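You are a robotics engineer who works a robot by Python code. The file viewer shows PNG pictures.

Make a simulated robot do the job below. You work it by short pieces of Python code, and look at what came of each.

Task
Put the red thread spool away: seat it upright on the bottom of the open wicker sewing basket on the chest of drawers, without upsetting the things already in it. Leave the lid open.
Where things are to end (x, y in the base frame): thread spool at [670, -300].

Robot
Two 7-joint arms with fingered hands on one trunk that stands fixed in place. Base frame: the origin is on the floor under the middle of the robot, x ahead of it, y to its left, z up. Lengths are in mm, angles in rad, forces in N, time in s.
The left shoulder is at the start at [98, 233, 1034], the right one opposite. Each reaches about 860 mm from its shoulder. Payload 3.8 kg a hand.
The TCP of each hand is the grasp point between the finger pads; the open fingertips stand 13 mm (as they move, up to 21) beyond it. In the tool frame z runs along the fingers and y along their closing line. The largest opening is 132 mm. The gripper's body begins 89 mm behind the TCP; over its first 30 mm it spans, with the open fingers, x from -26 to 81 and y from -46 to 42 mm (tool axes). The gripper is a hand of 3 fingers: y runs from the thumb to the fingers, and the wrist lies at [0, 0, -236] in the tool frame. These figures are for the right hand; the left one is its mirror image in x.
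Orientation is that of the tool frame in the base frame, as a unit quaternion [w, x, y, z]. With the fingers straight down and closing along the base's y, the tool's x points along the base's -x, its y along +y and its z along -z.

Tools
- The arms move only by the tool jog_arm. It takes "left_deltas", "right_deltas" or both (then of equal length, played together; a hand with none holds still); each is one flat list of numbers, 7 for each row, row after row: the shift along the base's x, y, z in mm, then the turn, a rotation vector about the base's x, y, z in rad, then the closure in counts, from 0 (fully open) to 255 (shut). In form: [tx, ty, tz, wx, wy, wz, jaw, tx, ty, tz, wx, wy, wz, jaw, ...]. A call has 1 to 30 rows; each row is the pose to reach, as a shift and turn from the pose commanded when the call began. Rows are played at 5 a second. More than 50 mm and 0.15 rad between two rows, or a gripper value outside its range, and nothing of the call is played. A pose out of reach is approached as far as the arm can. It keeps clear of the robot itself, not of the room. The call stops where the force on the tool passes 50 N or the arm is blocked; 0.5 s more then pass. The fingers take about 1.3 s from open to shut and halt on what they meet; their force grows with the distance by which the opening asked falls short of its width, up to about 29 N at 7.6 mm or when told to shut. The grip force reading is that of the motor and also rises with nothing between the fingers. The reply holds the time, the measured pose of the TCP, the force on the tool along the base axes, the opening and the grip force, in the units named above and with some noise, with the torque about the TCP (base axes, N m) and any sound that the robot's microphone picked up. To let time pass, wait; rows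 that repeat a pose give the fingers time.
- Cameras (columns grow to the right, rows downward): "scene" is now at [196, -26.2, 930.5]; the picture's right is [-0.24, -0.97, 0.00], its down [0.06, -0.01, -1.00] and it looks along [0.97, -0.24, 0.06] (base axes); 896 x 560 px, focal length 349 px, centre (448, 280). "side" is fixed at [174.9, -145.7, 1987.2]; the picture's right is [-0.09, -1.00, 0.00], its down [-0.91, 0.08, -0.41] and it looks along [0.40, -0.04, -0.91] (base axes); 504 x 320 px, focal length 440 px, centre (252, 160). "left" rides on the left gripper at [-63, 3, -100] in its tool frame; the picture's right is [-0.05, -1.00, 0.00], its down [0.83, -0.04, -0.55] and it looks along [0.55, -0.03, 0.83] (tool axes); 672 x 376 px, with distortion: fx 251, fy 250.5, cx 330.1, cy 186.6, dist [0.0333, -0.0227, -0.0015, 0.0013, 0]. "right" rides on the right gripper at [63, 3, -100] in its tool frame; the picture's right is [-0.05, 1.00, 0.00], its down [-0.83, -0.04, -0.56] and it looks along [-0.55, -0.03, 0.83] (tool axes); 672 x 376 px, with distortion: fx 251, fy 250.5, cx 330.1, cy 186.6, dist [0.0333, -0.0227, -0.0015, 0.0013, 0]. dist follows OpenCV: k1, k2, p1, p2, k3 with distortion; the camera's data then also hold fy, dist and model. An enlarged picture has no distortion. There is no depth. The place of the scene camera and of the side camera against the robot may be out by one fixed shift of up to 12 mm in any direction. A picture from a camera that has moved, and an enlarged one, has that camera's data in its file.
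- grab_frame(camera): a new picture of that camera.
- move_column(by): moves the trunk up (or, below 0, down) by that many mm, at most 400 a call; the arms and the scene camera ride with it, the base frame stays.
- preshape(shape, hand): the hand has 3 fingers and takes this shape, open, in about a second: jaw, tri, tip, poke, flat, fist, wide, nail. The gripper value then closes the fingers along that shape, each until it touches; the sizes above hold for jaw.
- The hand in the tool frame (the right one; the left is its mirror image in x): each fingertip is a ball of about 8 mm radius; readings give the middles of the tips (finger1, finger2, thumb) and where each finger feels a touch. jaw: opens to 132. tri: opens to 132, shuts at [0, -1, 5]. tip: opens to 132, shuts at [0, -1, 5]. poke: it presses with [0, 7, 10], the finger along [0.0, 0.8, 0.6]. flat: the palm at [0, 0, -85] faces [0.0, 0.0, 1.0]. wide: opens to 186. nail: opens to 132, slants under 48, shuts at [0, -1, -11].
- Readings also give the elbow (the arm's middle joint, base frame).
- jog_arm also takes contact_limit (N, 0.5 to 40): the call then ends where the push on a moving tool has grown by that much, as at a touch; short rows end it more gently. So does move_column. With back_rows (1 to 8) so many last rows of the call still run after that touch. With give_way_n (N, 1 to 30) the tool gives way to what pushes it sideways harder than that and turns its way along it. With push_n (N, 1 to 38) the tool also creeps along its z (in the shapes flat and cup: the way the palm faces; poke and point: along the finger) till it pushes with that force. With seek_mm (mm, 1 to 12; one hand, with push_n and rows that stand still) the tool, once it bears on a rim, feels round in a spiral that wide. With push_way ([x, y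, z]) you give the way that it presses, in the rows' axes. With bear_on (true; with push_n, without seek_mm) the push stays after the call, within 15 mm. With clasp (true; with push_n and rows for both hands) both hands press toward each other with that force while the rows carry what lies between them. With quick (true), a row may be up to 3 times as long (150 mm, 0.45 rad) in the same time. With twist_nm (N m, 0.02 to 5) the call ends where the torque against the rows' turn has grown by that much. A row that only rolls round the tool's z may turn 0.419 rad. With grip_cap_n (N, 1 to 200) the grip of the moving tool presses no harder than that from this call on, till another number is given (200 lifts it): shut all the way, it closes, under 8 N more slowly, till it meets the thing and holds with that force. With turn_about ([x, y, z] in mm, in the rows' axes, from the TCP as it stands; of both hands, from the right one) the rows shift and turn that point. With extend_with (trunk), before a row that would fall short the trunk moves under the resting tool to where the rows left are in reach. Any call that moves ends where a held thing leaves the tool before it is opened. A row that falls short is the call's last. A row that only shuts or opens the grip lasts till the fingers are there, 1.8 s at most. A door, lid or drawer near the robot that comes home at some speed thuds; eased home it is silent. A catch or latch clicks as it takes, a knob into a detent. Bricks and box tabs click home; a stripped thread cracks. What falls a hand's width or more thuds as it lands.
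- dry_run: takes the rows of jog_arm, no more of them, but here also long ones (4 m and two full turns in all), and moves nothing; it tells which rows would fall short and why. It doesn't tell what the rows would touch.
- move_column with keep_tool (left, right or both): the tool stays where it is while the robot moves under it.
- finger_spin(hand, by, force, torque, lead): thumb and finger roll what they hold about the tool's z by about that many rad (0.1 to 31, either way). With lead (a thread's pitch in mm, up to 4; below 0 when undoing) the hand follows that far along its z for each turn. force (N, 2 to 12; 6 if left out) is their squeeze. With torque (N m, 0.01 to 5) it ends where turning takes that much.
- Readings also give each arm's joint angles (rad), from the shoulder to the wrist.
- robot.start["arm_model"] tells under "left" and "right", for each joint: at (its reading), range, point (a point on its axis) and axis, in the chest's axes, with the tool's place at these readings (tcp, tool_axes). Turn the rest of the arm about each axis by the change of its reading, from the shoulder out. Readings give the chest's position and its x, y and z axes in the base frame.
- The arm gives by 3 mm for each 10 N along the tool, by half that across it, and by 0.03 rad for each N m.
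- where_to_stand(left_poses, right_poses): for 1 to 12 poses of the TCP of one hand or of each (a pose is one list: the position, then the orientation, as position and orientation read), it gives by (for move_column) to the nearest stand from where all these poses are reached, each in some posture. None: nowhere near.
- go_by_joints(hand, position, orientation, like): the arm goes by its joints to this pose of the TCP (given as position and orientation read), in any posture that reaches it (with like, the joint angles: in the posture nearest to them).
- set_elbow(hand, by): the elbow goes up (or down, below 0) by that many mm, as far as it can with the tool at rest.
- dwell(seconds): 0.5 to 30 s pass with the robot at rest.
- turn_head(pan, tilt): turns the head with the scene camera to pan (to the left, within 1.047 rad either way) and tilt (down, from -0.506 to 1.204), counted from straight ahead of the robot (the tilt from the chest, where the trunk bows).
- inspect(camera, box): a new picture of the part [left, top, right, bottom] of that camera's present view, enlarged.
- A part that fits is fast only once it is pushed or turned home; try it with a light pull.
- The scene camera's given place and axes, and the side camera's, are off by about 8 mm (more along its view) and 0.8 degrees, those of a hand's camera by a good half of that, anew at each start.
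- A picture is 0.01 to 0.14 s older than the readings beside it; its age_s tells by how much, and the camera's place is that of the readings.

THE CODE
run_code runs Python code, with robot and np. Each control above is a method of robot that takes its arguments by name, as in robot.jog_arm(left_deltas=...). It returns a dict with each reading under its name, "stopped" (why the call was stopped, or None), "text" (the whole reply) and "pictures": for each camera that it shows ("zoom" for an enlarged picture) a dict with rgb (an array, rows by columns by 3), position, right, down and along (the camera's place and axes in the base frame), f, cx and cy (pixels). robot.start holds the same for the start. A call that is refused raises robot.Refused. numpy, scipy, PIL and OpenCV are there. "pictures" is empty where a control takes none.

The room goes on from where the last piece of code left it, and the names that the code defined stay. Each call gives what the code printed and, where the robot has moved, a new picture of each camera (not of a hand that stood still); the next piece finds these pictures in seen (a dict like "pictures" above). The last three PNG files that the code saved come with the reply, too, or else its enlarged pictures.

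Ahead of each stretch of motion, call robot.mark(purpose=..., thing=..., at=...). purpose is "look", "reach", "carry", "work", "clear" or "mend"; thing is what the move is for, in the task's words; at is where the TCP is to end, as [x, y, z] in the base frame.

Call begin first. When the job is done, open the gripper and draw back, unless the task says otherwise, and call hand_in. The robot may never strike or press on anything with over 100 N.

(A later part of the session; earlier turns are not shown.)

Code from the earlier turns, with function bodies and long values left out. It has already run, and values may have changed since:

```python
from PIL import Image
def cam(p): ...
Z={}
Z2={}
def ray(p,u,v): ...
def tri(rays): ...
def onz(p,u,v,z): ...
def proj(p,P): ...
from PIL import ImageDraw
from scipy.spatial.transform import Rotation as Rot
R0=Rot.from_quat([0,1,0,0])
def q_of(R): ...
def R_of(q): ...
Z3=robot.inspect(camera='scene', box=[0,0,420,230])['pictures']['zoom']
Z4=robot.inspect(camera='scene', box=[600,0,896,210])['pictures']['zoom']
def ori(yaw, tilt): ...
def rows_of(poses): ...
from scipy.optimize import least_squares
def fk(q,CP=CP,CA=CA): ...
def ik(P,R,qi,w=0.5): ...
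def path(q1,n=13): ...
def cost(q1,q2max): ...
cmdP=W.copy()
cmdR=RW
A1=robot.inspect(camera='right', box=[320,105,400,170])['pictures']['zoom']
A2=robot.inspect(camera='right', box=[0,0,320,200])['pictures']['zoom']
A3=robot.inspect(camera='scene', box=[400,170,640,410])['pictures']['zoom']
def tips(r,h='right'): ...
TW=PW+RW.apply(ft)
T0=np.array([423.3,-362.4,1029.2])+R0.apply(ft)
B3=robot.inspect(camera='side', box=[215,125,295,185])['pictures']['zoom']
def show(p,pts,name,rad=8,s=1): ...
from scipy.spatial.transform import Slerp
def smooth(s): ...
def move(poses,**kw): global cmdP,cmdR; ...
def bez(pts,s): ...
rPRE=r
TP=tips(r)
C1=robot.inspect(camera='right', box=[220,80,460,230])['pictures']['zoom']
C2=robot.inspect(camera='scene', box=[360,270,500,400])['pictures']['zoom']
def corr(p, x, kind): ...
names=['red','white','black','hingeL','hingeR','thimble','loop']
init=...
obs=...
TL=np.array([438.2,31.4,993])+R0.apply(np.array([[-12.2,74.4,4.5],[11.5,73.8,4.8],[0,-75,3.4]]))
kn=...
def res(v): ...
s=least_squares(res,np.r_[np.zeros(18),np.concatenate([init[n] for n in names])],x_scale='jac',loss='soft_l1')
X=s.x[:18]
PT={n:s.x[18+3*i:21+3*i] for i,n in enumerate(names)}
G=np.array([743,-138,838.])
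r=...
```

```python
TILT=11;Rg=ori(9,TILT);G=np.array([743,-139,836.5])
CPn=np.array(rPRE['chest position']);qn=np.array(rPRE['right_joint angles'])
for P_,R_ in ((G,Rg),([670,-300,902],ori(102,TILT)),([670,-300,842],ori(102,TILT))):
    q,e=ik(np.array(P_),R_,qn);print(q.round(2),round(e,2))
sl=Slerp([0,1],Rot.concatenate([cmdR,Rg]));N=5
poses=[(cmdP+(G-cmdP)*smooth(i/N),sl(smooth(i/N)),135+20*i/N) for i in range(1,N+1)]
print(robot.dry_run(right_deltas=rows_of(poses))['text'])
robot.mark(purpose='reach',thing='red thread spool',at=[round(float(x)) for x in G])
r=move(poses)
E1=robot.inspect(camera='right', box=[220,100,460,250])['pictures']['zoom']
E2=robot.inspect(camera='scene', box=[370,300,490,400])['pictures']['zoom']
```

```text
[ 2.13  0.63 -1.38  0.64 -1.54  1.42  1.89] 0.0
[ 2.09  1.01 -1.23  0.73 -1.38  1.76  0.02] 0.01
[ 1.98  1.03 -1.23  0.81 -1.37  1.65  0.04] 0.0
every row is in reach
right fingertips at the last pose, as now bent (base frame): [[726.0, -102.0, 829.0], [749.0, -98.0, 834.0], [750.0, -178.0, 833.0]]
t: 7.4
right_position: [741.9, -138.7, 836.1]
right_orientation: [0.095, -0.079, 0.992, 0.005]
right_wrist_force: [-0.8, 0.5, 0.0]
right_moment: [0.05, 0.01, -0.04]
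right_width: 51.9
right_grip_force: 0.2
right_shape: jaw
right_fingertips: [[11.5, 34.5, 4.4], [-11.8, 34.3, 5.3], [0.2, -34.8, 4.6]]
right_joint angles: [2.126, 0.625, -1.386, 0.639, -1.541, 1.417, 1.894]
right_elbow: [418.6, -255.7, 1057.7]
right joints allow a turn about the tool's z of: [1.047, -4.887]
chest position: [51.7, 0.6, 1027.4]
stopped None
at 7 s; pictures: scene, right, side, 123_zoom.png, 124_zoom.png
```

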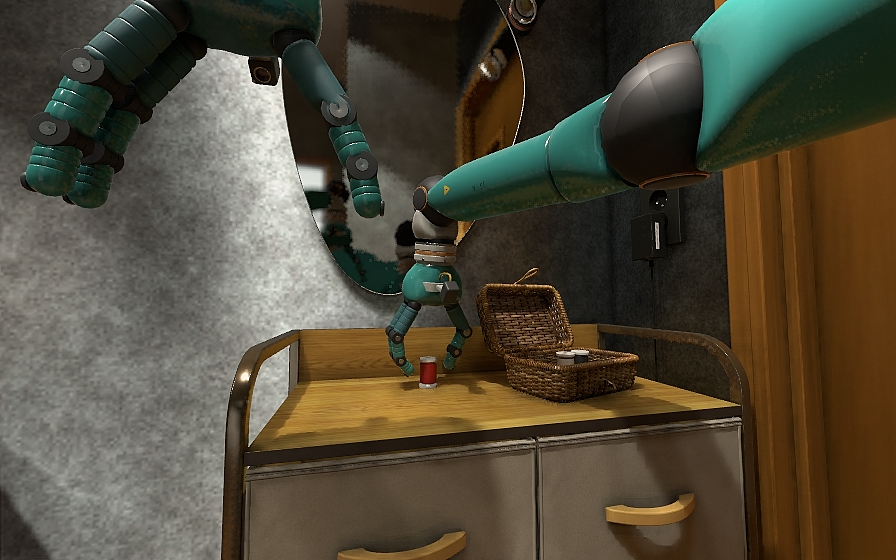

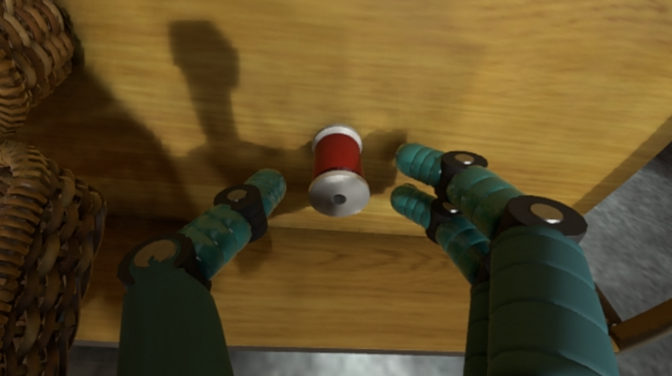

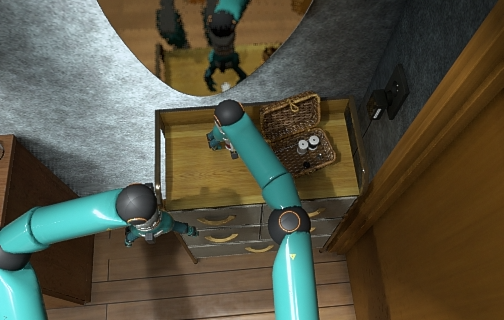

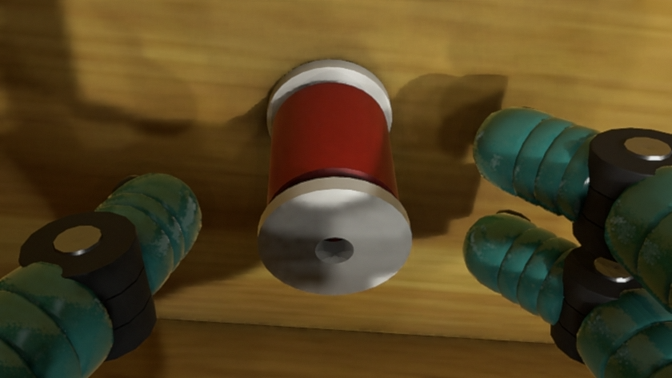

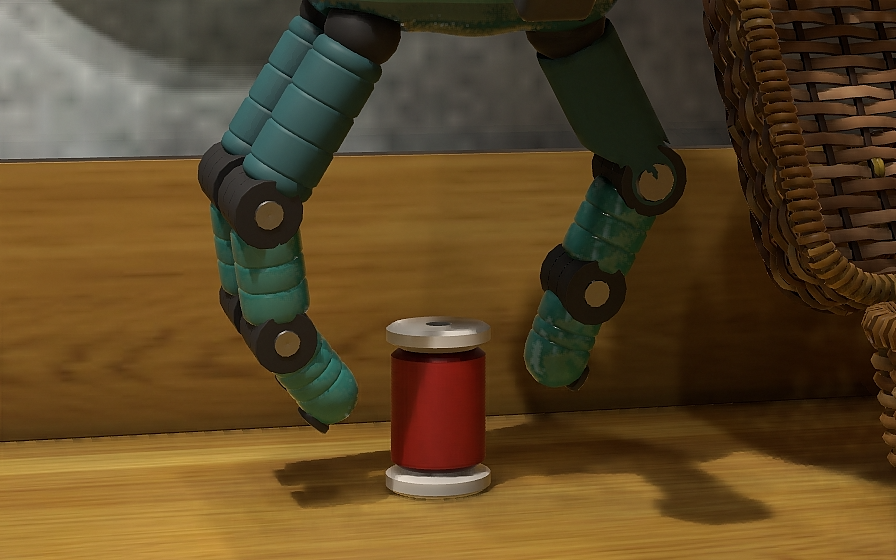

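```python
c,e=tri([ray(corr(E1,X,'h'),334,250),ray(corr(E2,X,'scene'),438.5,323),ray(corr(B3,X,'side'),117,78)]);print(c,e)
TP2=tips(r);print(TP2, TP2[:2].mean(0)/2+TP2[2]/2)
loc=Rot.from_rotvec([0,0,np.radians(9)]).inv().apply(c-(TP2[:2].mean(0)/2+TP2[2]/2));print('spool top from the middle of the tips',loc)
if abs(loc[0])<3 and abs(loc[1])<3:
    robot.mark(purpose='reach',thing='red thread spool',at=[round(float(x)) for x in G])
    r=move([(G,Rg,185),(G,Rg,255)],grip_cap_n=8)
    E3=robot.inspect(camera='right', box=[220,100,460,250])['pictures']['zoom']
    E4=robot.inspect(camera='scene', box=[370,300,490,400])['pictures']['zoom']
```

```text
[ 743.3 -138.7  843.8] [1.4, 0.7, 0.8]
[[ 726.13403545 -106.31556554  829.42596325]
 [ 748.92276829 -102.8584495   832.9561197 ]
 [ 748.06105608 -172.98003022  831.72268163]] [ 742.79472898 -138.78351887  831.45686155]
spool top from the middle of the tips [ 0.51211553  0.00344881 12.34313845]
t: 9.7
right_position: [742.1, -138.8, 836.5]
right_orientation: [0.096, -0.079, 0.992, 0.004]
right_wrist_force: [1.0, 0.7, 0.0]
right_mean force: [0.01, 0.0, 0.02]
right_moment: [0.0, 0.0, 0.0]
right_width: 10.0
right_grip_force: 4.2
right_shape: jaw
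right_fingertips: [[11.4, 13.6, 5.0], [-11.9, 10.9, 6.0], [0.1, -16.3, 4.8]]
right_touch: [-, [-7.0, 10.8, -1.3], [-0.2, -11.6, -3.5]]
right_joint angles: [2.126, 0.625, -1.386, 0.641, -1.541, 1.415, 1.895]
right_elbow: [418.6, -255.7, 1057.7]
right joints allow a turn about the tool's z of: [1.047, -4.887]
chest position: [51.7, 0.4, 1027.4]
stopped None
at 10 s; pictures: scene, right, side, 127_zoom.png, 128_zoom.png
```

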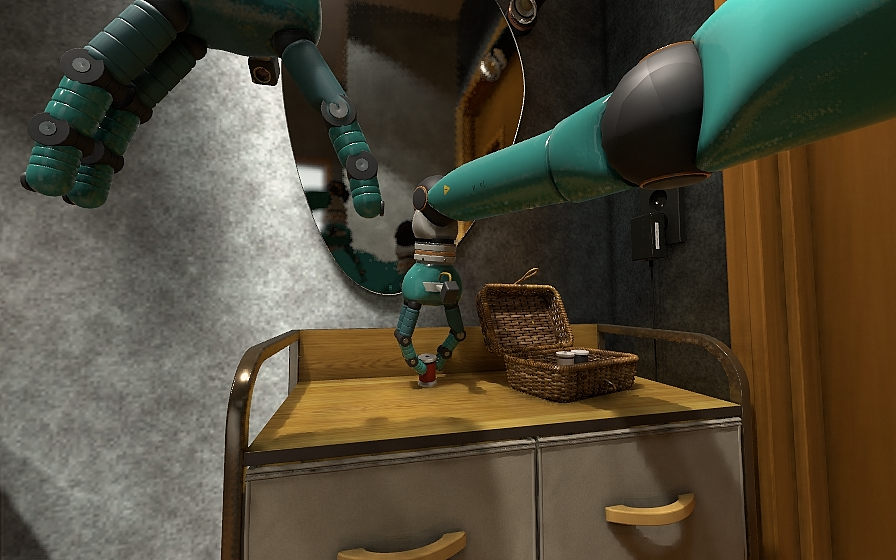

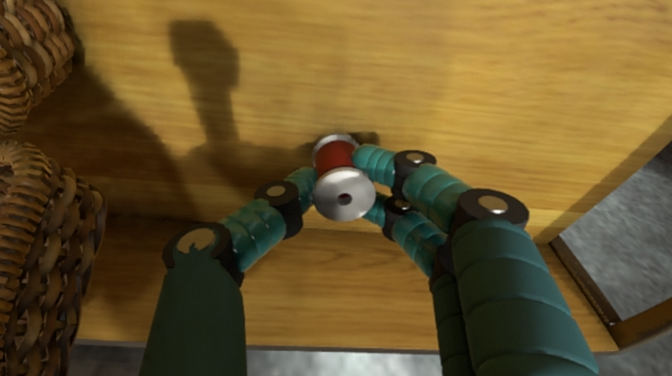

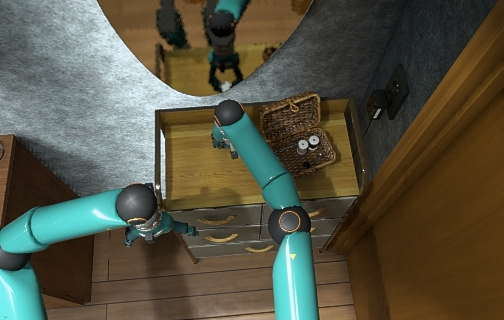

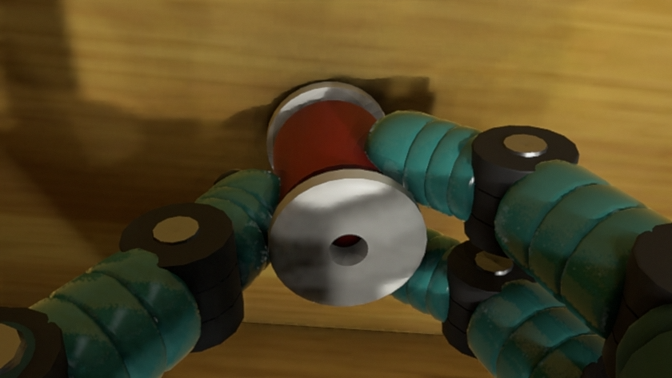

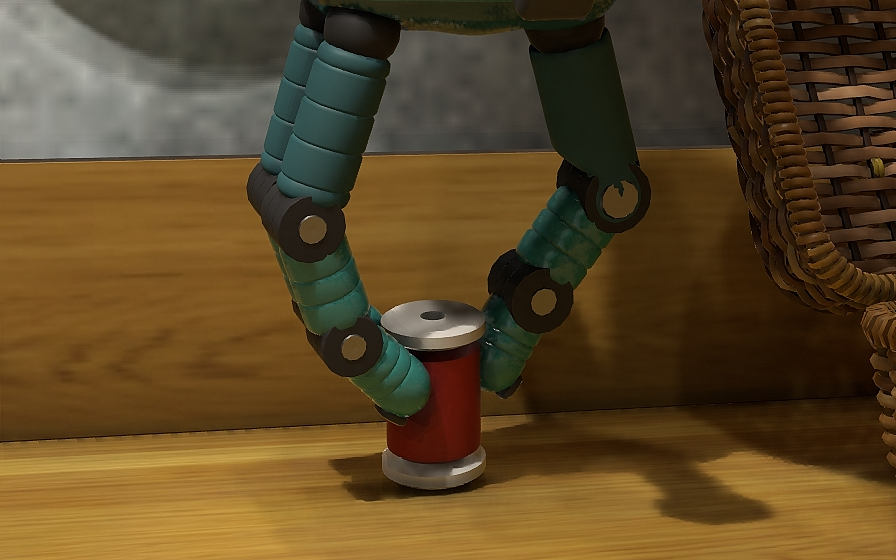

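```python
g=robot.grab_frame(camera='right');print(g['text']);print(g.keys())
E5=robot.inspect(camera='right', box=[290,125,400,230])['pictures']['zoom']
E6=robot.inspect(camera='scene', box=[400,340,460,395])['pictures']['zoom']
print(cam(E5),cam(E6))
c,e=tri([ray(corr(E3,X,'h'),347,249),ray(corr(E4,X,'scene'),433,315)]);print(c,e)
Rn=R_of(r['right_orientation']);print('top in tool',Rn.inv().apply(c-r['right_position']))
```

```text
taken
dict_keys(['stopped', 'text', 'taken', 'pictures'])
{'position': [661.9, -147.6, 923.8], 'right': [-0.1061, 0.9944, 0.0065], 'down': [0.7058, 0.0707, 0.7049], 'along': [0.7005, 0.0794, -0.7093], 'f': 903.5, 'cx': 282.8, 'cy': 221.3, 'age_s': 0.036} {'position': [196.3, -26.2, 933.0], 'right': [-0.2365, -0.9716, 0.0], 'down': [0.0601, -0.0146, -0.9981], 'along': [0.9698, -0.2361, 0.0618], 'f': 3551.5, 'cx': 631.3, 'cy': -610.9, 'age_s': 0.019}
[ 741.8 -137.4  846. ] [0.9, 0.9]
top in tool [-1.74398777  1.36100955 -9.34912615]
at 10 s; pictures: 131_zoom.png, 132_zoom.png
```

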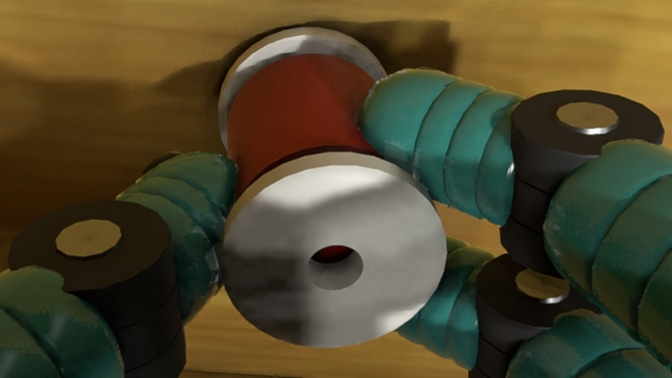

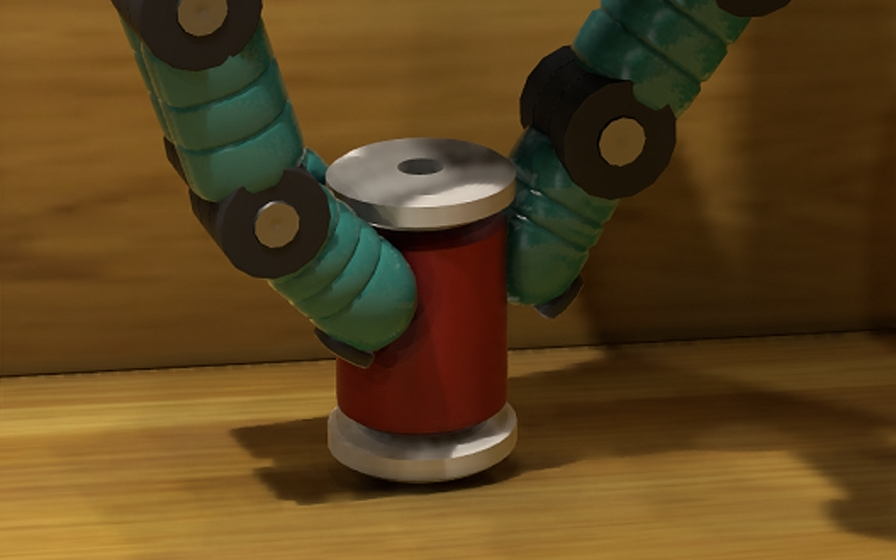

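```python
RAD=14.1;HH=43.8;FT=3.6
def circ(c,ax,rad,n=120):
    a=np.cross(ax,[0,1,0]);a/=np.linalg.norm(a);b=np.cross(ax,a);t=np.linspace(0,2*np.pi,n)
    return c+rad*(np.outer(np.cos(t),a)+np.outer(np.sin(t),b))
def projs(p,Q):
    q=Q-np.array(p['position']);z=q@np.array(p['along'])
    return np.c_[p['cx']+p['f']*(q@np.array(p['right']))/z,p['cy']+p['f']*(q@np.array(p['down']))/z]
def fitspool(data,c0,axpts=()):
    def f(v):
        ax=np.array([v[3],v[4],1]);ax/=np.linalg.norm(ax);o=[]
        for k,(p,h,pts,s) in enumerate(data):
            U=projs(p,circ(v[:3]-ax*h,ax,RAD,360))
            for uv in pts:
                d=U-uv;i=np.argmin((d**2).sum(1));tn=U[(i+1)%359]-U[i-1 if i else 358];tn/=np.linalg.norm(tn)
                o.append((d[i,0]*tn[1]-d[i,1]*tn[0])/s)
        for p,h,uv,s in axpts: o+=list((projs(p,(v[:3]-ax*h)[None])[0]-uv)/s)
        return np.array(o)
    s=least_squares(f,np.r_[c0,0,0],diff_step=None);ax=np.array([s.x[3],s.x[4],1]);return s.x[:3],ax/np.linalg.norm(ax),s.fun
def drawspool(p,c,ax,name):
    im=Image.fromarray(p['rgb']);dr=ImageDraw.Draw(im)
    for h in (0,FT,HH-FT,HH): dr.line([tuple(u) for u in projs(p,circ(c-ax*h,ax,RAD))],fill='cyan')
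    im.save(name)
h5=corr(E5,X,'h');s6=corr(E6,X,'scene')
c,ax,fu=fitspool([(s6,0,[(326,177),(516,171),(421,138),(421,208)],2),(s6,HH,[(423,482)],2),(s6,HH-FT,[(328,419),(517,415),(423,460)],2),
 (h5,0,[(224,255),(447,250),(335,347),(330,165)],2),(h5,HH,[(305,28)],2),(h5,HH-FT,[(219,110),(305,36)],2)],c,[(s6,0,(420,166),2),(h5,0,(335,268),2)])
print(c,ax,np.degrees(np.arccos(ax[2])),fu.round(1))
axT=Rn.inv().apply(ax);cT=Rn.inv().apply(c-r['right_position']);print('in tool',cT,axT)
drawspool(h5,c,ax,'a.png');drawspool(s6,c,ax,'b.png')
```

```text
[ 741.24360728 -137.35090854  846.15713954] [-0.21067666  0.03463588  0.97694201] 12.327822159377375 [ 3.2 -3.1 -2.3  1.7 -4.9  2.4 -0.5 -4.2  1.1 -3.7 -4.3  1.8  0.5  1.6  0.9  3.5  1.   2.6 -0. ]
in tool [-1.24250623  1.49602411 -9.60789825] [ 0.01198001  0.06033151 -0.9981065 ]
at 10 s; pictures: a.png, b.png
```

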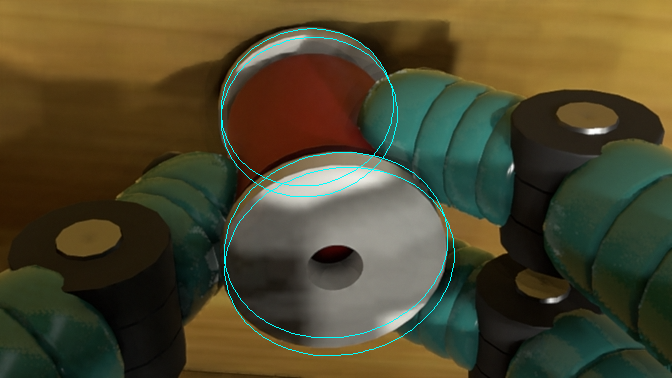

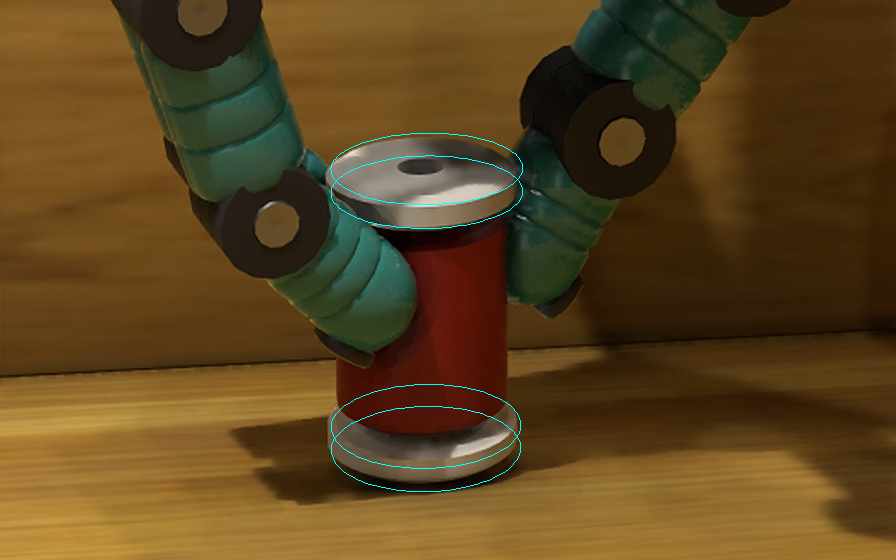

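```python
def ori3(yaw,tilt,roll): return ori(yaw,tilt)*Rot.from_rotvec([np.radians(roll),0,0])
for roll in (-2,2): print(roll,ori3(104,-0.7,roll).apply(axT).round(3))
ROLL=min((-2,2),key=lambda a:np.linalg.norm(ori3(104,-0.7,a).apply(axT)[:2]))
OV=np.array([672,-301,900.]);N=20;poses=[]
for i in range(1,N+1):
    s=smooth(i/N);u=smooth(min(1,max(0,(i-1.5)/(N-1.5))))
    P=bez([cmdP,[738,-140,895],[655,-135,920],[660,-275,918],OV],s)
    poses.append((P,ori3(9+95*u,11-11.7*u,ROLL*u),255))
for P,R_,j in poses[::2]: print(P.round(),(P+R_.apply(cT-axT*HH)).round())
d=robot.dry_run(right_deltas=rows_of(poses))['text'];print(d)
if d.startswith('every row'):
    robot.mark(purpose='carry',thing='red thread spool',at=[round(float(x)) for x in OV])
    r=move(poses)
```

```text
-2 [-0.025 -0.006  1.   ]
2 [-0.092 -0.023  0.995]
[ 743. -139.  838.] [ 751. -139.  805.]
[ 740. -139.  850.] [ 748. -139.  817.]
[ 731. -141.  868.] [ 738. -139.  835.]
[ 714. -148.  887.] [ 720. -146.  854.]
[ 693. -167.  902.] [ 698. -164.  868.]
[ 676. -199.  910.] [ 679. -196.  876.]
[ 668. -238.  912.] [ 669. -235.  878.]
[ 667. -272.  909.] [ 667. -269.  875.]
[ 669. -292.  904.] [ 669. -291.  870.]
[ 672. -300.  901.] [ 671. -299.  866.]
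every row is in reach
right fingertips at the last pose, as now bent (base frame): [[661.0, -316.0, 896.0], [658.0, -292.0, 894.0], [687.0, -297.0, 895.0]]
t: 14.0
right_position: [673.5, -301.1, 901.1]
right_orientation: [0.018, 0.787, -0.617, -0.007]
right_wrist_force: [0.7, -0.1, 0.8]
right_moment: [-0.01, 0.0, 0.03]
right_width: 10.4
right_grip_force: 5.6
right_shape: jaw
right_fingertips: [[11.9, 9.8, 3.5], [-12.4, 10.1, 4.6], [-0.3, -14.3, 4.4]]
right_touch: [[7.0, 6.8, 4.3], [-7.4, 7.2, 4.4], [-0.8, -6.9, 2.2]]
right_joint angles: [2.14, 0.969, -1.326, 0.794, -1.494, 1.759, 0.07]
right_elbow: [391.5, -359.6, 1086.8]
right joints allow a turn about the tool's z of: [2.967, -2.967]
chest position: [51.7, 0.5, 1027.4]
stopped None
at 14 s; pictures: scene, right, side
```

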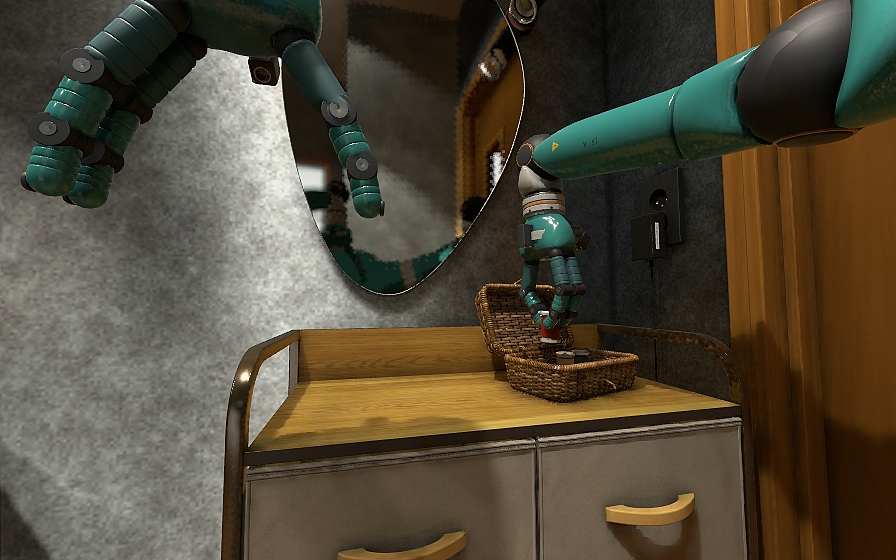

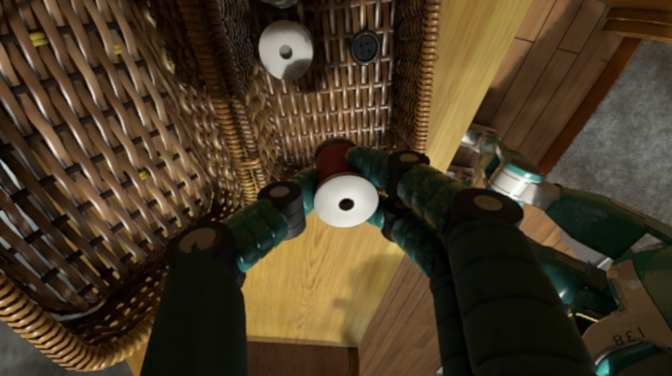

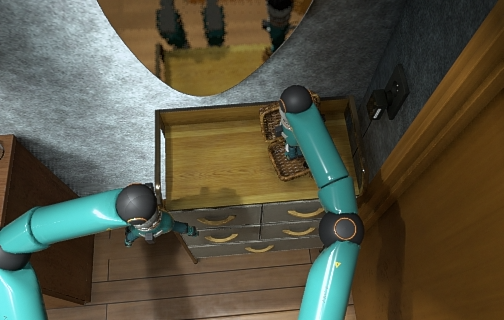

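```python
rOV=r
F1=robot.inspect(camera='right', box=[290,125,400,235])['pictures']['zoom']
F2=robot.inspect(camera='scene', box=[505,295,595,365])['pictures']['zoom']
F3=robot.inspect(camera='right', box=[160,0,500,220])['pictures']['zoom']
for F in (F1,F2,F3): print(cam(F))
```

```text
{'position': [686.1, -360.6, 1003.2], 'right': [-0.9817, -0.1868, 0.037], 'down': [-0.137, 0.828, 0.5437], 'along': [-0.1322, 0.5288, -0.8385], 'f': 862.2, 'cx': 285.2, 'cy': 211.1, 'age_s': 0.04}
{'position': [196.3, -26.1, 933.0], 'right': [-0.2365, -0.9716, 0.0001], 'down': [0.0601, -0.0147, -0.9981], 'along': [0.9698, -0.236, 0.0619], 'f': 2790.5, 'cx': -368.0, 'cy': -120.0, 'age_s': 0.023}
{'position': [686.1, -360.6, 1003.2], 'right': [-0.9817, -0.1868, 0.037], 'down': [-0.137, 0.828, 0.5437], 'along': [-0.1322, 0.5288, -0.8385], 'f': 434.7, 'cx': 336.9, 'cy': 319.5, 'age_s': 0.04}
at 14 s; pictures: 136_zoom.png, 137_zoom.png, 138_zoom.png
```

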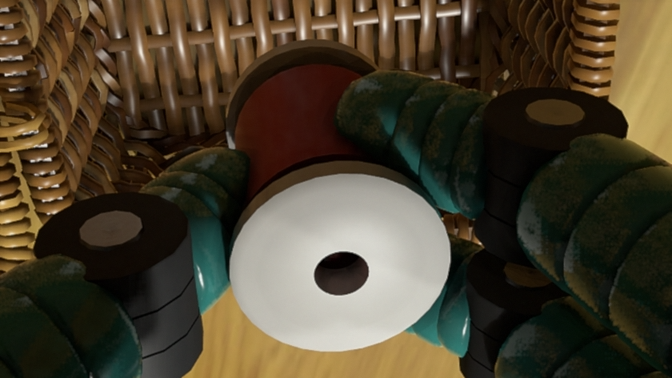

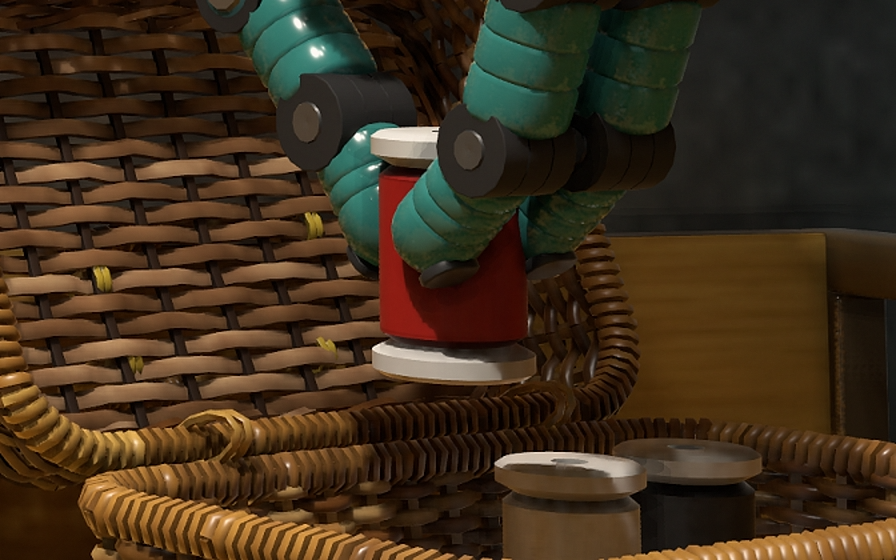

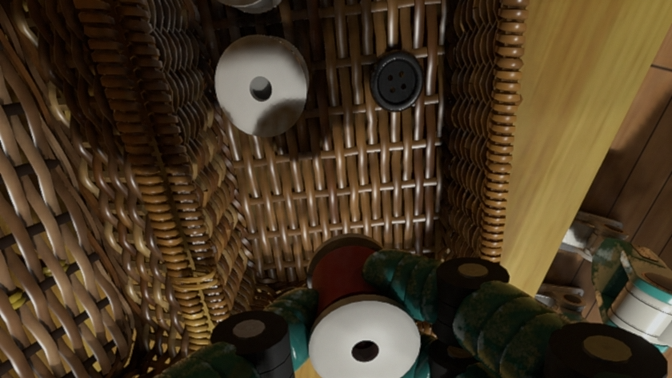

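```python
h1=corr(F1,X,'h');s2=corr(F2,X,'scene');h3=corr(F3,X,'h');Rn=R_of(r['right_orientation']);Pn=np.array(r['right_position'])
# height of the spool from its first, standing picture
s0=corr(Z2['scene'],X,'scene')
for HHt in (41,42,43,44): print(HHt,projs(s0,circ(PT['red']-[0,0,HHt],np.array([0,0,1.]),14.0))[:,1].max().round(1),'seen 486')
HH=42.3;RAD=13.9
def fit2(data,axpts,c0):
    def f(v):
        ax=np.array([v[3],v[4],1]);ax/=np.linalg.norm(ax);o=[]
        for p,h,pts,s in data:
            U=projs(p,circ(v[:3]-ax*h,ax,RAD,360))+(v[5:7] if p is s2 else 0)
            for uv in pts:
                d=U-uv;i=np.argmin((d**2).sum(1));tn=U[(i+1)%359]-U[i-1 if i else 358];tn/=np.linalg.norm(tn)
                o.append((d[i,0]*tn[1]-d[i,1]*tn[0])/s)
        for p,h,uv,s in axpts: o+=list((projs(p,(v[:3]-ax*h)[None])[0]-uv)/s)
        return np.r_[o,v[5:7]/8]
    s=least_squares(f,np.r_[c0,0,0,0,0]);ax=np.array([s.x[3],s.x[4],1]);return s.x[:3],ax/np.linalg.norm(ax),s.fun
c,ax,fu=fit2([(s2,0,[(371,137),(430,126)],2),(s2,HH,[(372.5,368),(536,370),(455,385)],2),(s2,HH-FT,[(372.5,350),(455,363)],2),
 (h1,0,[(230,262),(450,256),(340,351),(338,174)],2),(h1,HH,[(312,40),(227,120)],3)],[(h1,0,(341,273),2)],Pn+Rn.apply(cT))
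print(c,ax,np.degrees(np.arccos(ax[2])),fu.round(1))
axT=Rn.inv().apply(ax);cT=Rn.inv().apply(c-Pn);print('in tool',cT,axT,'bottom',c-ax*HH)
print('white',tri([ray(h3,260,88),ray(s2,570,461),ray(corr(Z2['side'],X,'side'),253,119)]),'button',onz(h3,398,80,807))
sv=np.array([.963,.27,0]);lv=np.array([-.27,.963,0]);goal=np.array([670,-300,0])
for n,pts in (('front',[(511,30),(503,130),(493,235)]),('back',[(135,30),(170,140),(205,255)]),('lid',[(100,30),(138,140),(178,255)])):
    for z in ((844,) if n!='lid' else (853,)):
        print(n,[(round(float((onz(h3,u,v,z)-goal)@sv),1),round(float((onz(h3,u,v,z)-goal)@lv),1)) for u,v in pts])
drawspool(h1,c,ax,'a.png');drawspool(s2,c,ax,'b.png')
```

```text
41 477.8 seen 486
42 484.3 seen 486
43 490.8 seen 486
44 497.3 seen 486
[ 669.91792063 -299.74277088  913.38609589] [-0.02800281  0.01766914  0.99945167] 1.897482703397779 [ 1.3  1.1  0.5  1.2  0.8 -0.   0.2  0.4  0.1 -0.2  1.6 -1.5  0.  -0.3 -1.3  0.6  0.1]
in tool [ -2.03597365   3.60695452 -12.18467095] [-0.01266207  0.0598996  -0.9981241 ] bottom [ 671.10243955 -300.4901756   871.10929018]
white (array([ 707.2, -346.5,  848.3]), [0.6, 0.4, 0.2]) button [ 658.9 -354.7  807. ]
front [(-54.0, -63.4), (-55.3, -34.9), (-56.4, 3.0)]
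back [(58.2, -72.1), (56.7, -41.3), (55.2, 0.6)]
lid [(64.7, -72.5), (63.6, -43.6), (62.0, -4.1)]
at 14 s; pictures: a.png, b.png
```

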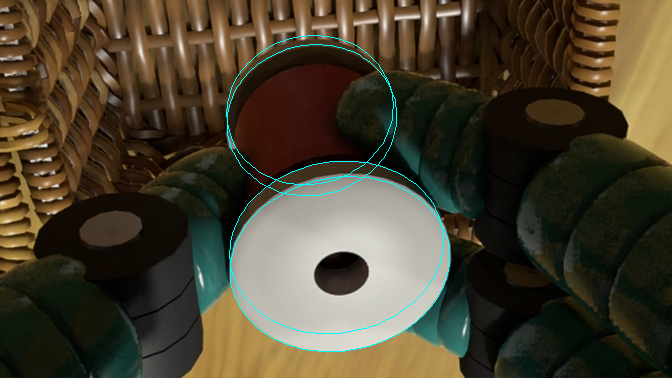

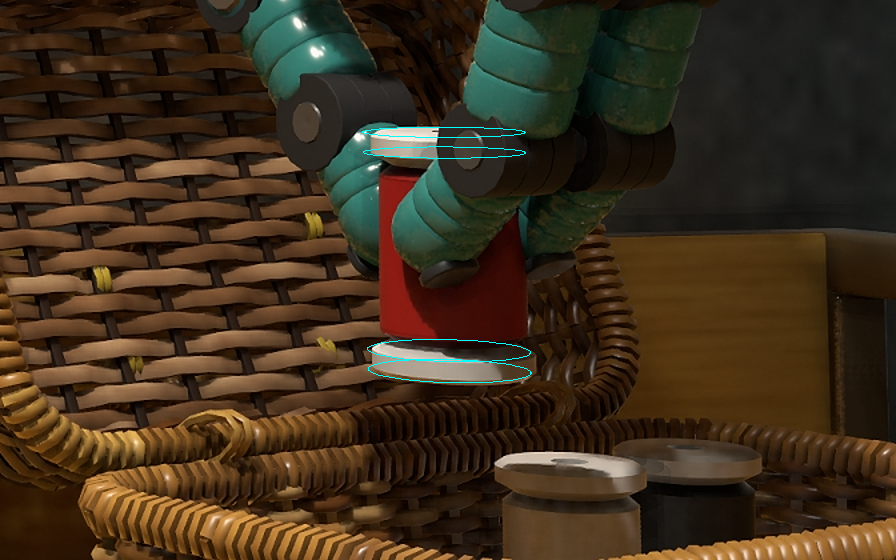

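```python
w=np.cross(ax,[0,0,1])*0.7;Rp=Rot.from_rotvec(w)*cmdR
off=Pn-cmdP;print('offset',off)
bT=cT-axT*HH
PL=np.array([670.5,-300.5,806.])-(Rot.from_rotvec(w)*Rn).apply(bT)-off*[1,1,0];print(PL)
sl=Slerp([0,1],Rot.concatenate([cmdR,Rp]));poses=[]
zs=[896,888,878,868,858,850,844,840,837.5,835.5,834,832.5]
for i,z in enumerate(zs):
    u=min(1,(i+1)/5);P=cmdP+(PL-cmdP)*u;P[2]=z;poses.append((P,sl(u),255))
robot.mark(purpose='carry',thing='red thread spool',at=[round(float(x)) for x in PL])
r=move(poses,contact_limit=2)
H1=robot.inspect(camera='right', box=[230,90,460,250])['pictures']['zoom']
H2=robot.inspect(camera='scene', box=[490,310,620,405])['pictures']['zoom']
```

```text
offset [ 1.5 -0.1  1.1]
[ 671.98485023 -301.380391    835.92811989]
t: 18.0
right_position: [670.5, -301.5, 835.9]
right_orientation: [0.016, 0.787, -0.616, -0.018]
right_wrist_force: [0.1, -0.4, 0.0]
right_moment: [0.01, 0.02, -0.04]
right_width: 9.9
right_grip_force: 6.0
right_shape: jaw
right_fingertips: [[11.9, 10.5, 5.3], [-12.4, 10.1, 4.6], [-0.1, -12.8, 3.0]]
right_touch: [[7.1, 6.9, 4.3], [-7.1, 6.7, 3.3], [0.2, -7.0, 3.3]]
right_joint angles: [2.025, 0.972, -1.323, 0.843, -1.491, 1.66, 0.087]
right_elbow: [395.4, -365.8, 1057.5]
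right joints allow a turn about the tool's z of: [2.793, -2.967]
chest position: [51.5, 0.5, 1027.4]
stopped in row 12 (right hand): the force on the tool changed by as much as was asked; the commanded pose now lies on the row's line, as far along as the tool got
stopped stopped in row 12 (right hand): the force on the tool changed by as much as was asked; the commanded pose now lies on the row's line, as far along as the tool got
at 18 s; pictures: scene, right, side, 140_zoom.png, 141_zoom.png
```

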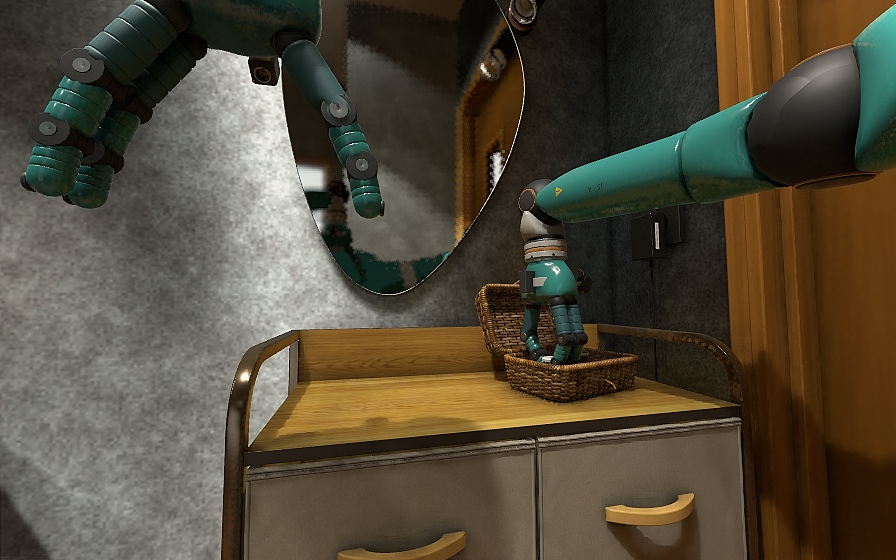

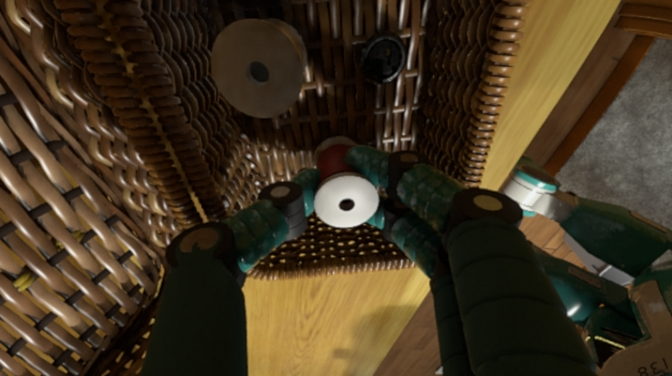

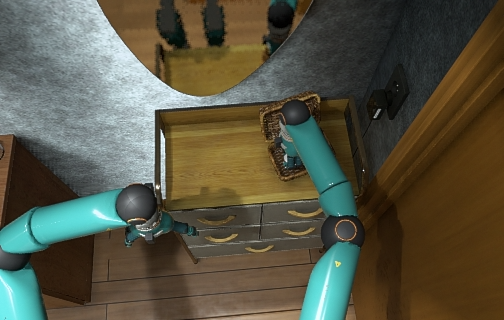

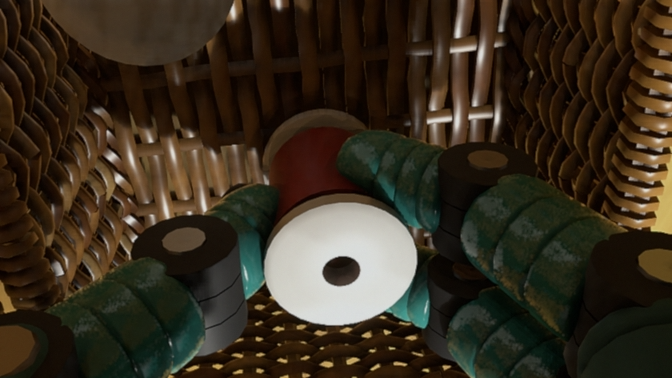

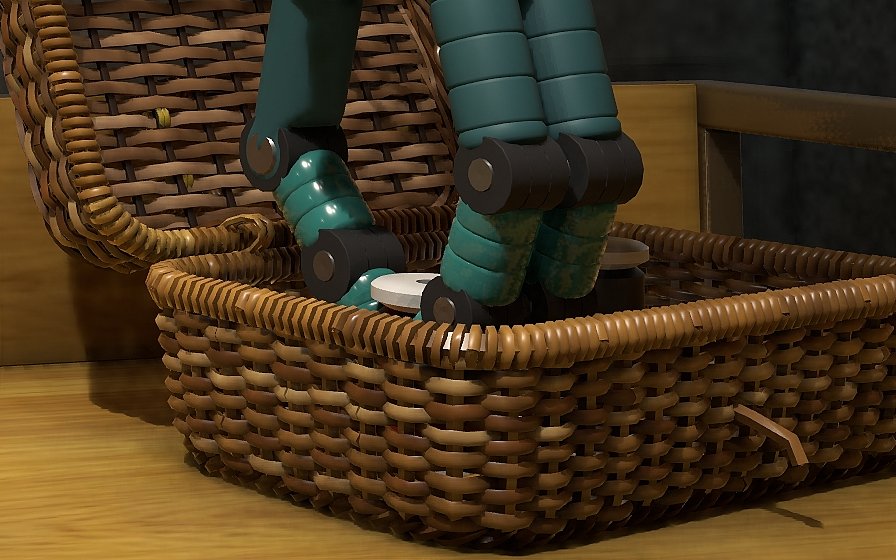

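```python
cmdR=Rp
robot.mark(purpose='clear',thing='red thread spool',at=[round(float(x)) for x in cmdP])
r=move([(cmdP.copy(),cmdR,191)])
I1=robot.inspect(camera='right', box=[230,90,460,250])['pictures']['zoom']
I2=robot.inspect(camera='scene', box=[490,310,620,405])['pictures']['zoom']
```

```text
t: 19.2
right_position: [671.7, -301.5, 835.7]
right_orientation: [0.016, 0.787, -0.616, -0.018]
right_wrist_force: [-0.6, -0.2, -0.2]
right_mean force: [0.04, -0.12, 0.54]
right_moment: [0.01, -0.01, 0.03]
right_width: 32.9
right_grip_force: 0.0
right_shape: jaw
right_fingertips: [[11.8, 24.1, 4.8], [-12.0, 23.1, 4.9], [-1.2, -24.7, 3.2]]
right_joint angles: [2.025, 0.972, -1.323, 0.845, -1.491, 1.66, 0.087]
right_elbow: [391.4, -366.6, 1058.5]
right joints allow a turn about the tool's z of: [2.793, -2.967]
chest position: [51.7, 0.4, 1027.4]
stopped None
at 19 s; pictures: scene, right, side, 144_zoom.png, 145_zoom.png
```

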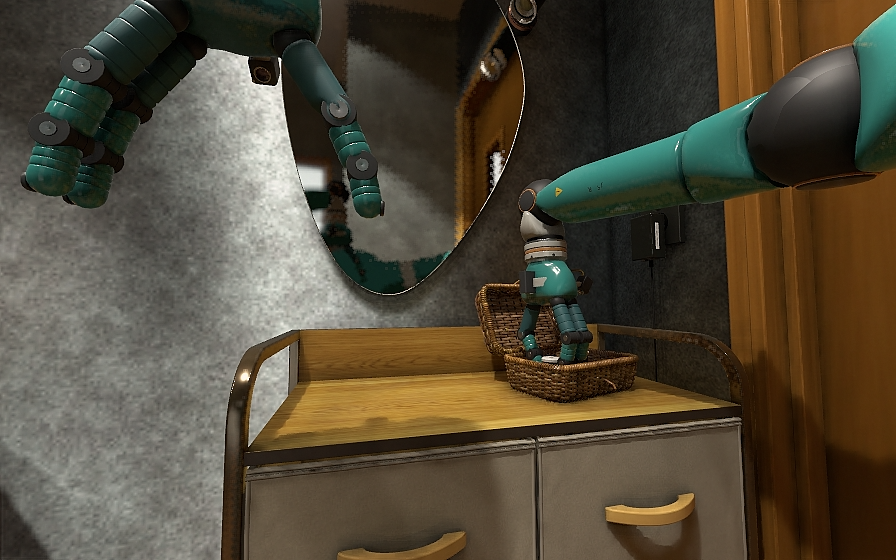

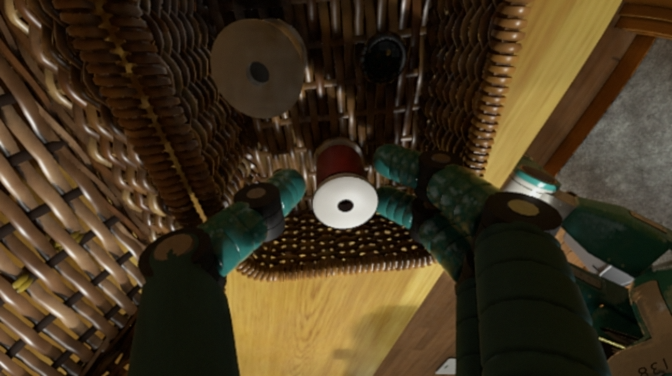

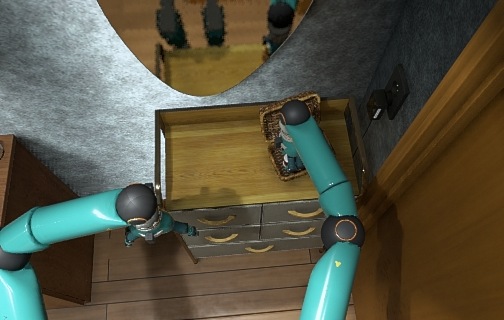

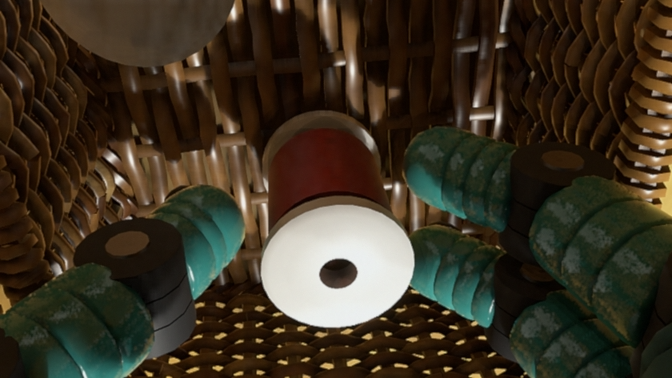

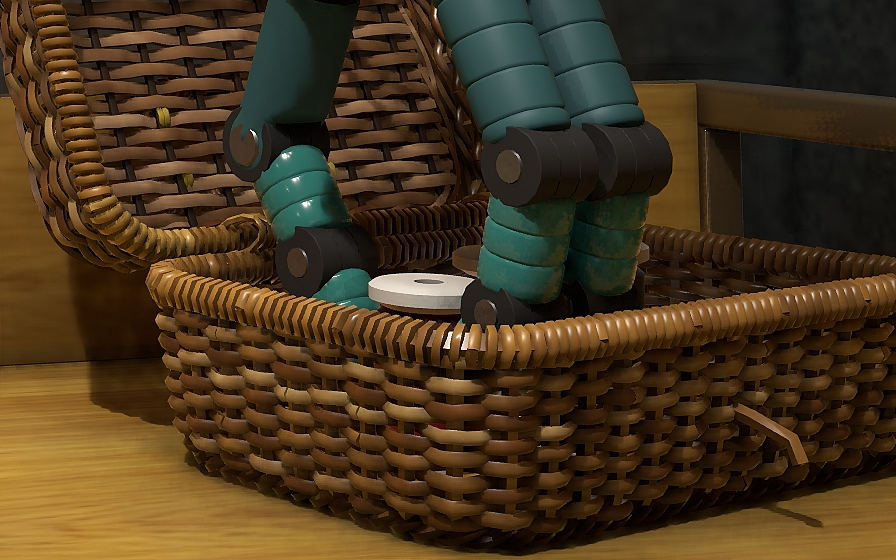

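```python
c,e=tri([ray(corr(I1,X,'h'),338,273),ray(corr(I2,X,'scene'),428,281)]);print('top',c,e)
T=tips(r);print('tip clearance',[round(float(np.linalg.norm((t-c)[:2])-8-RAD),1) for t in T])
P0=cmdP.copy()
END=np.array([545,-300,985.])
poses=[(P0+[0,0,3],cmdR,184),(P0+[-.5,0,8],cmdR,177),(P0+[-1,0,16],cmdR,176),(P0+[-1,0,28],cmdR,176)]
A0=P0+[-1,0,28];N=9
for i in range(1,N+1):
    t=i/N;s=0.55*(t*(2-t))+0.45*smooth(t)
    P=bez([A0,A0+[0,0,55],END+[70,0,-25],END],s)
    j=176 if i<=2 else max(0,176-(i-2)*30)
    poses.append((P,cmdR,j))
for P,_,j in poses: print(P.round(),j)
print(robot.dry_run(right_deltas=rows_of(poses))['text'])
```

```text
top [ 669.1 -300.4  848.9] [0.8, 0.8]
tip clearance [3.9, 1.5, 4.9]
[ 670. -302.  839.] 184
[ 670. -302.  844.] 177
[ 670. -302.  852.] 176
[ 670. -302.  864.] 176
[ 667. -301.  885.] 176
[ 658. -301.  906.] 176
[ 643. -301.  926.] 146
[ 624. -301.  944.] 116
[ 602. -300.  959.] 86
[ 581. -300.  970.] 56
[ 562. -300.  978.] 26
[ 550. -300.  983.] 0
[ 545. -300.  985.] 0
every row is in reach
right fingertips at the last pose, as now bent (base frame): [[526.0, -317.0, 980.0], [520.0, -294.0, 980.0], [570.0, -294.0, 979.0]]
at 19 s; pictures: scene, side
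```

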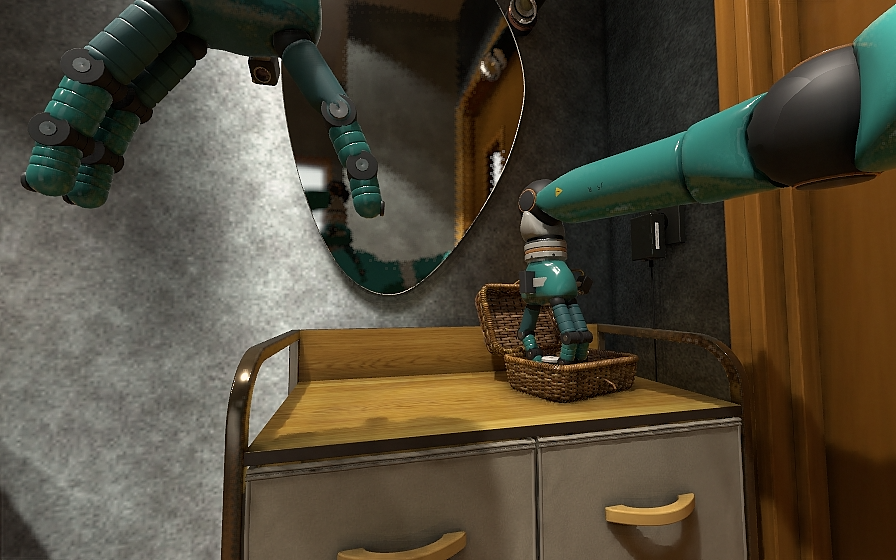

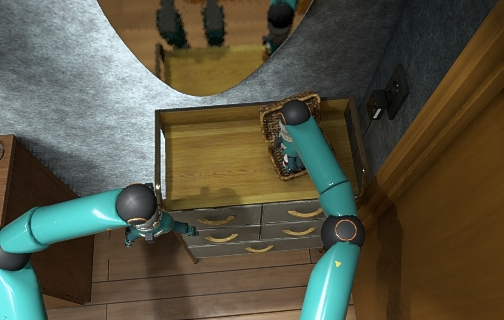

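```python
END=np.array([545,-335,980.])
poses=[(P0+[0,0,3],cmdR,184),(P0+[0,0,8],cmdR,176),(P0+[-.5,0,16],cmdR,176),(P0+[-.5,0,28],cmdR,176)]
A0=P0+[-.5,0,28]
for i in range(1,N+1):
    t=i/N;s=0.55*(t*(2-t))+0.45*smooth(t)
    poses.append((bez([A0,A0+[0,0,55],END+[70,20,-25],END],s),cmdR,176 if i<=2 else max(0,176-(i-2)*30)))
d=robot.dry_run(right_deltas=rows_of(poses))['text'];print(d)
if d.startswith('every row'):
    robot.mark(purpose='clear',thing='red thread spool',at=[round(float(x)) for x in END])
    r=move(poses)
    J1=robot.inspect(camera='scene', box=[400,260,660,420])['pictures']['zoom']
    J2=robot.inspect(camera='side', box=[258,120,348,185])['pictures']['zoom']
    J3=robot.inspect(camera='right', box=[0,0,336,220])['pictures']['zoom']
```

```text
every row is in reach
right fingertips at the last pose, as now bent (base frame): [[526.0, -352.0, 975.0], [520.0, -329.0, 975.0], [570.0, -329.0, 974.0]]
t: 22.2
right_position: [546.7, -335.2, 977.7]
right_orientation: [0.016, 0.787, -0.616, -0.017]
right_wrist_force: [0.5, 0.6, 0.1]
right_moment: [-0.01, 0.05, 0.0]
right_width: 131.2
right_grip_force: 0.0
right_shape: jaw
right_fingertips: [[12.2, 74.0, 4.6], [-11.6, 74.1, 5.6], [0.4, -74.1, 5.0]]
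right_joint angles: [2.161, 1.401, -1.201, 1.45, -1.33, 1.913, 0.354]
right_elbow: [306.5, -462.4, 1119.7]
right joints allow a turn about the tool's z of: [2.618, -3.316]
chest position: [51.7, 0.4, 1027.4]
stopped None
at 22 s; pictures: scene, right, side, 151_zoom.png, 152_zoom.png, 153_zoom.png
```

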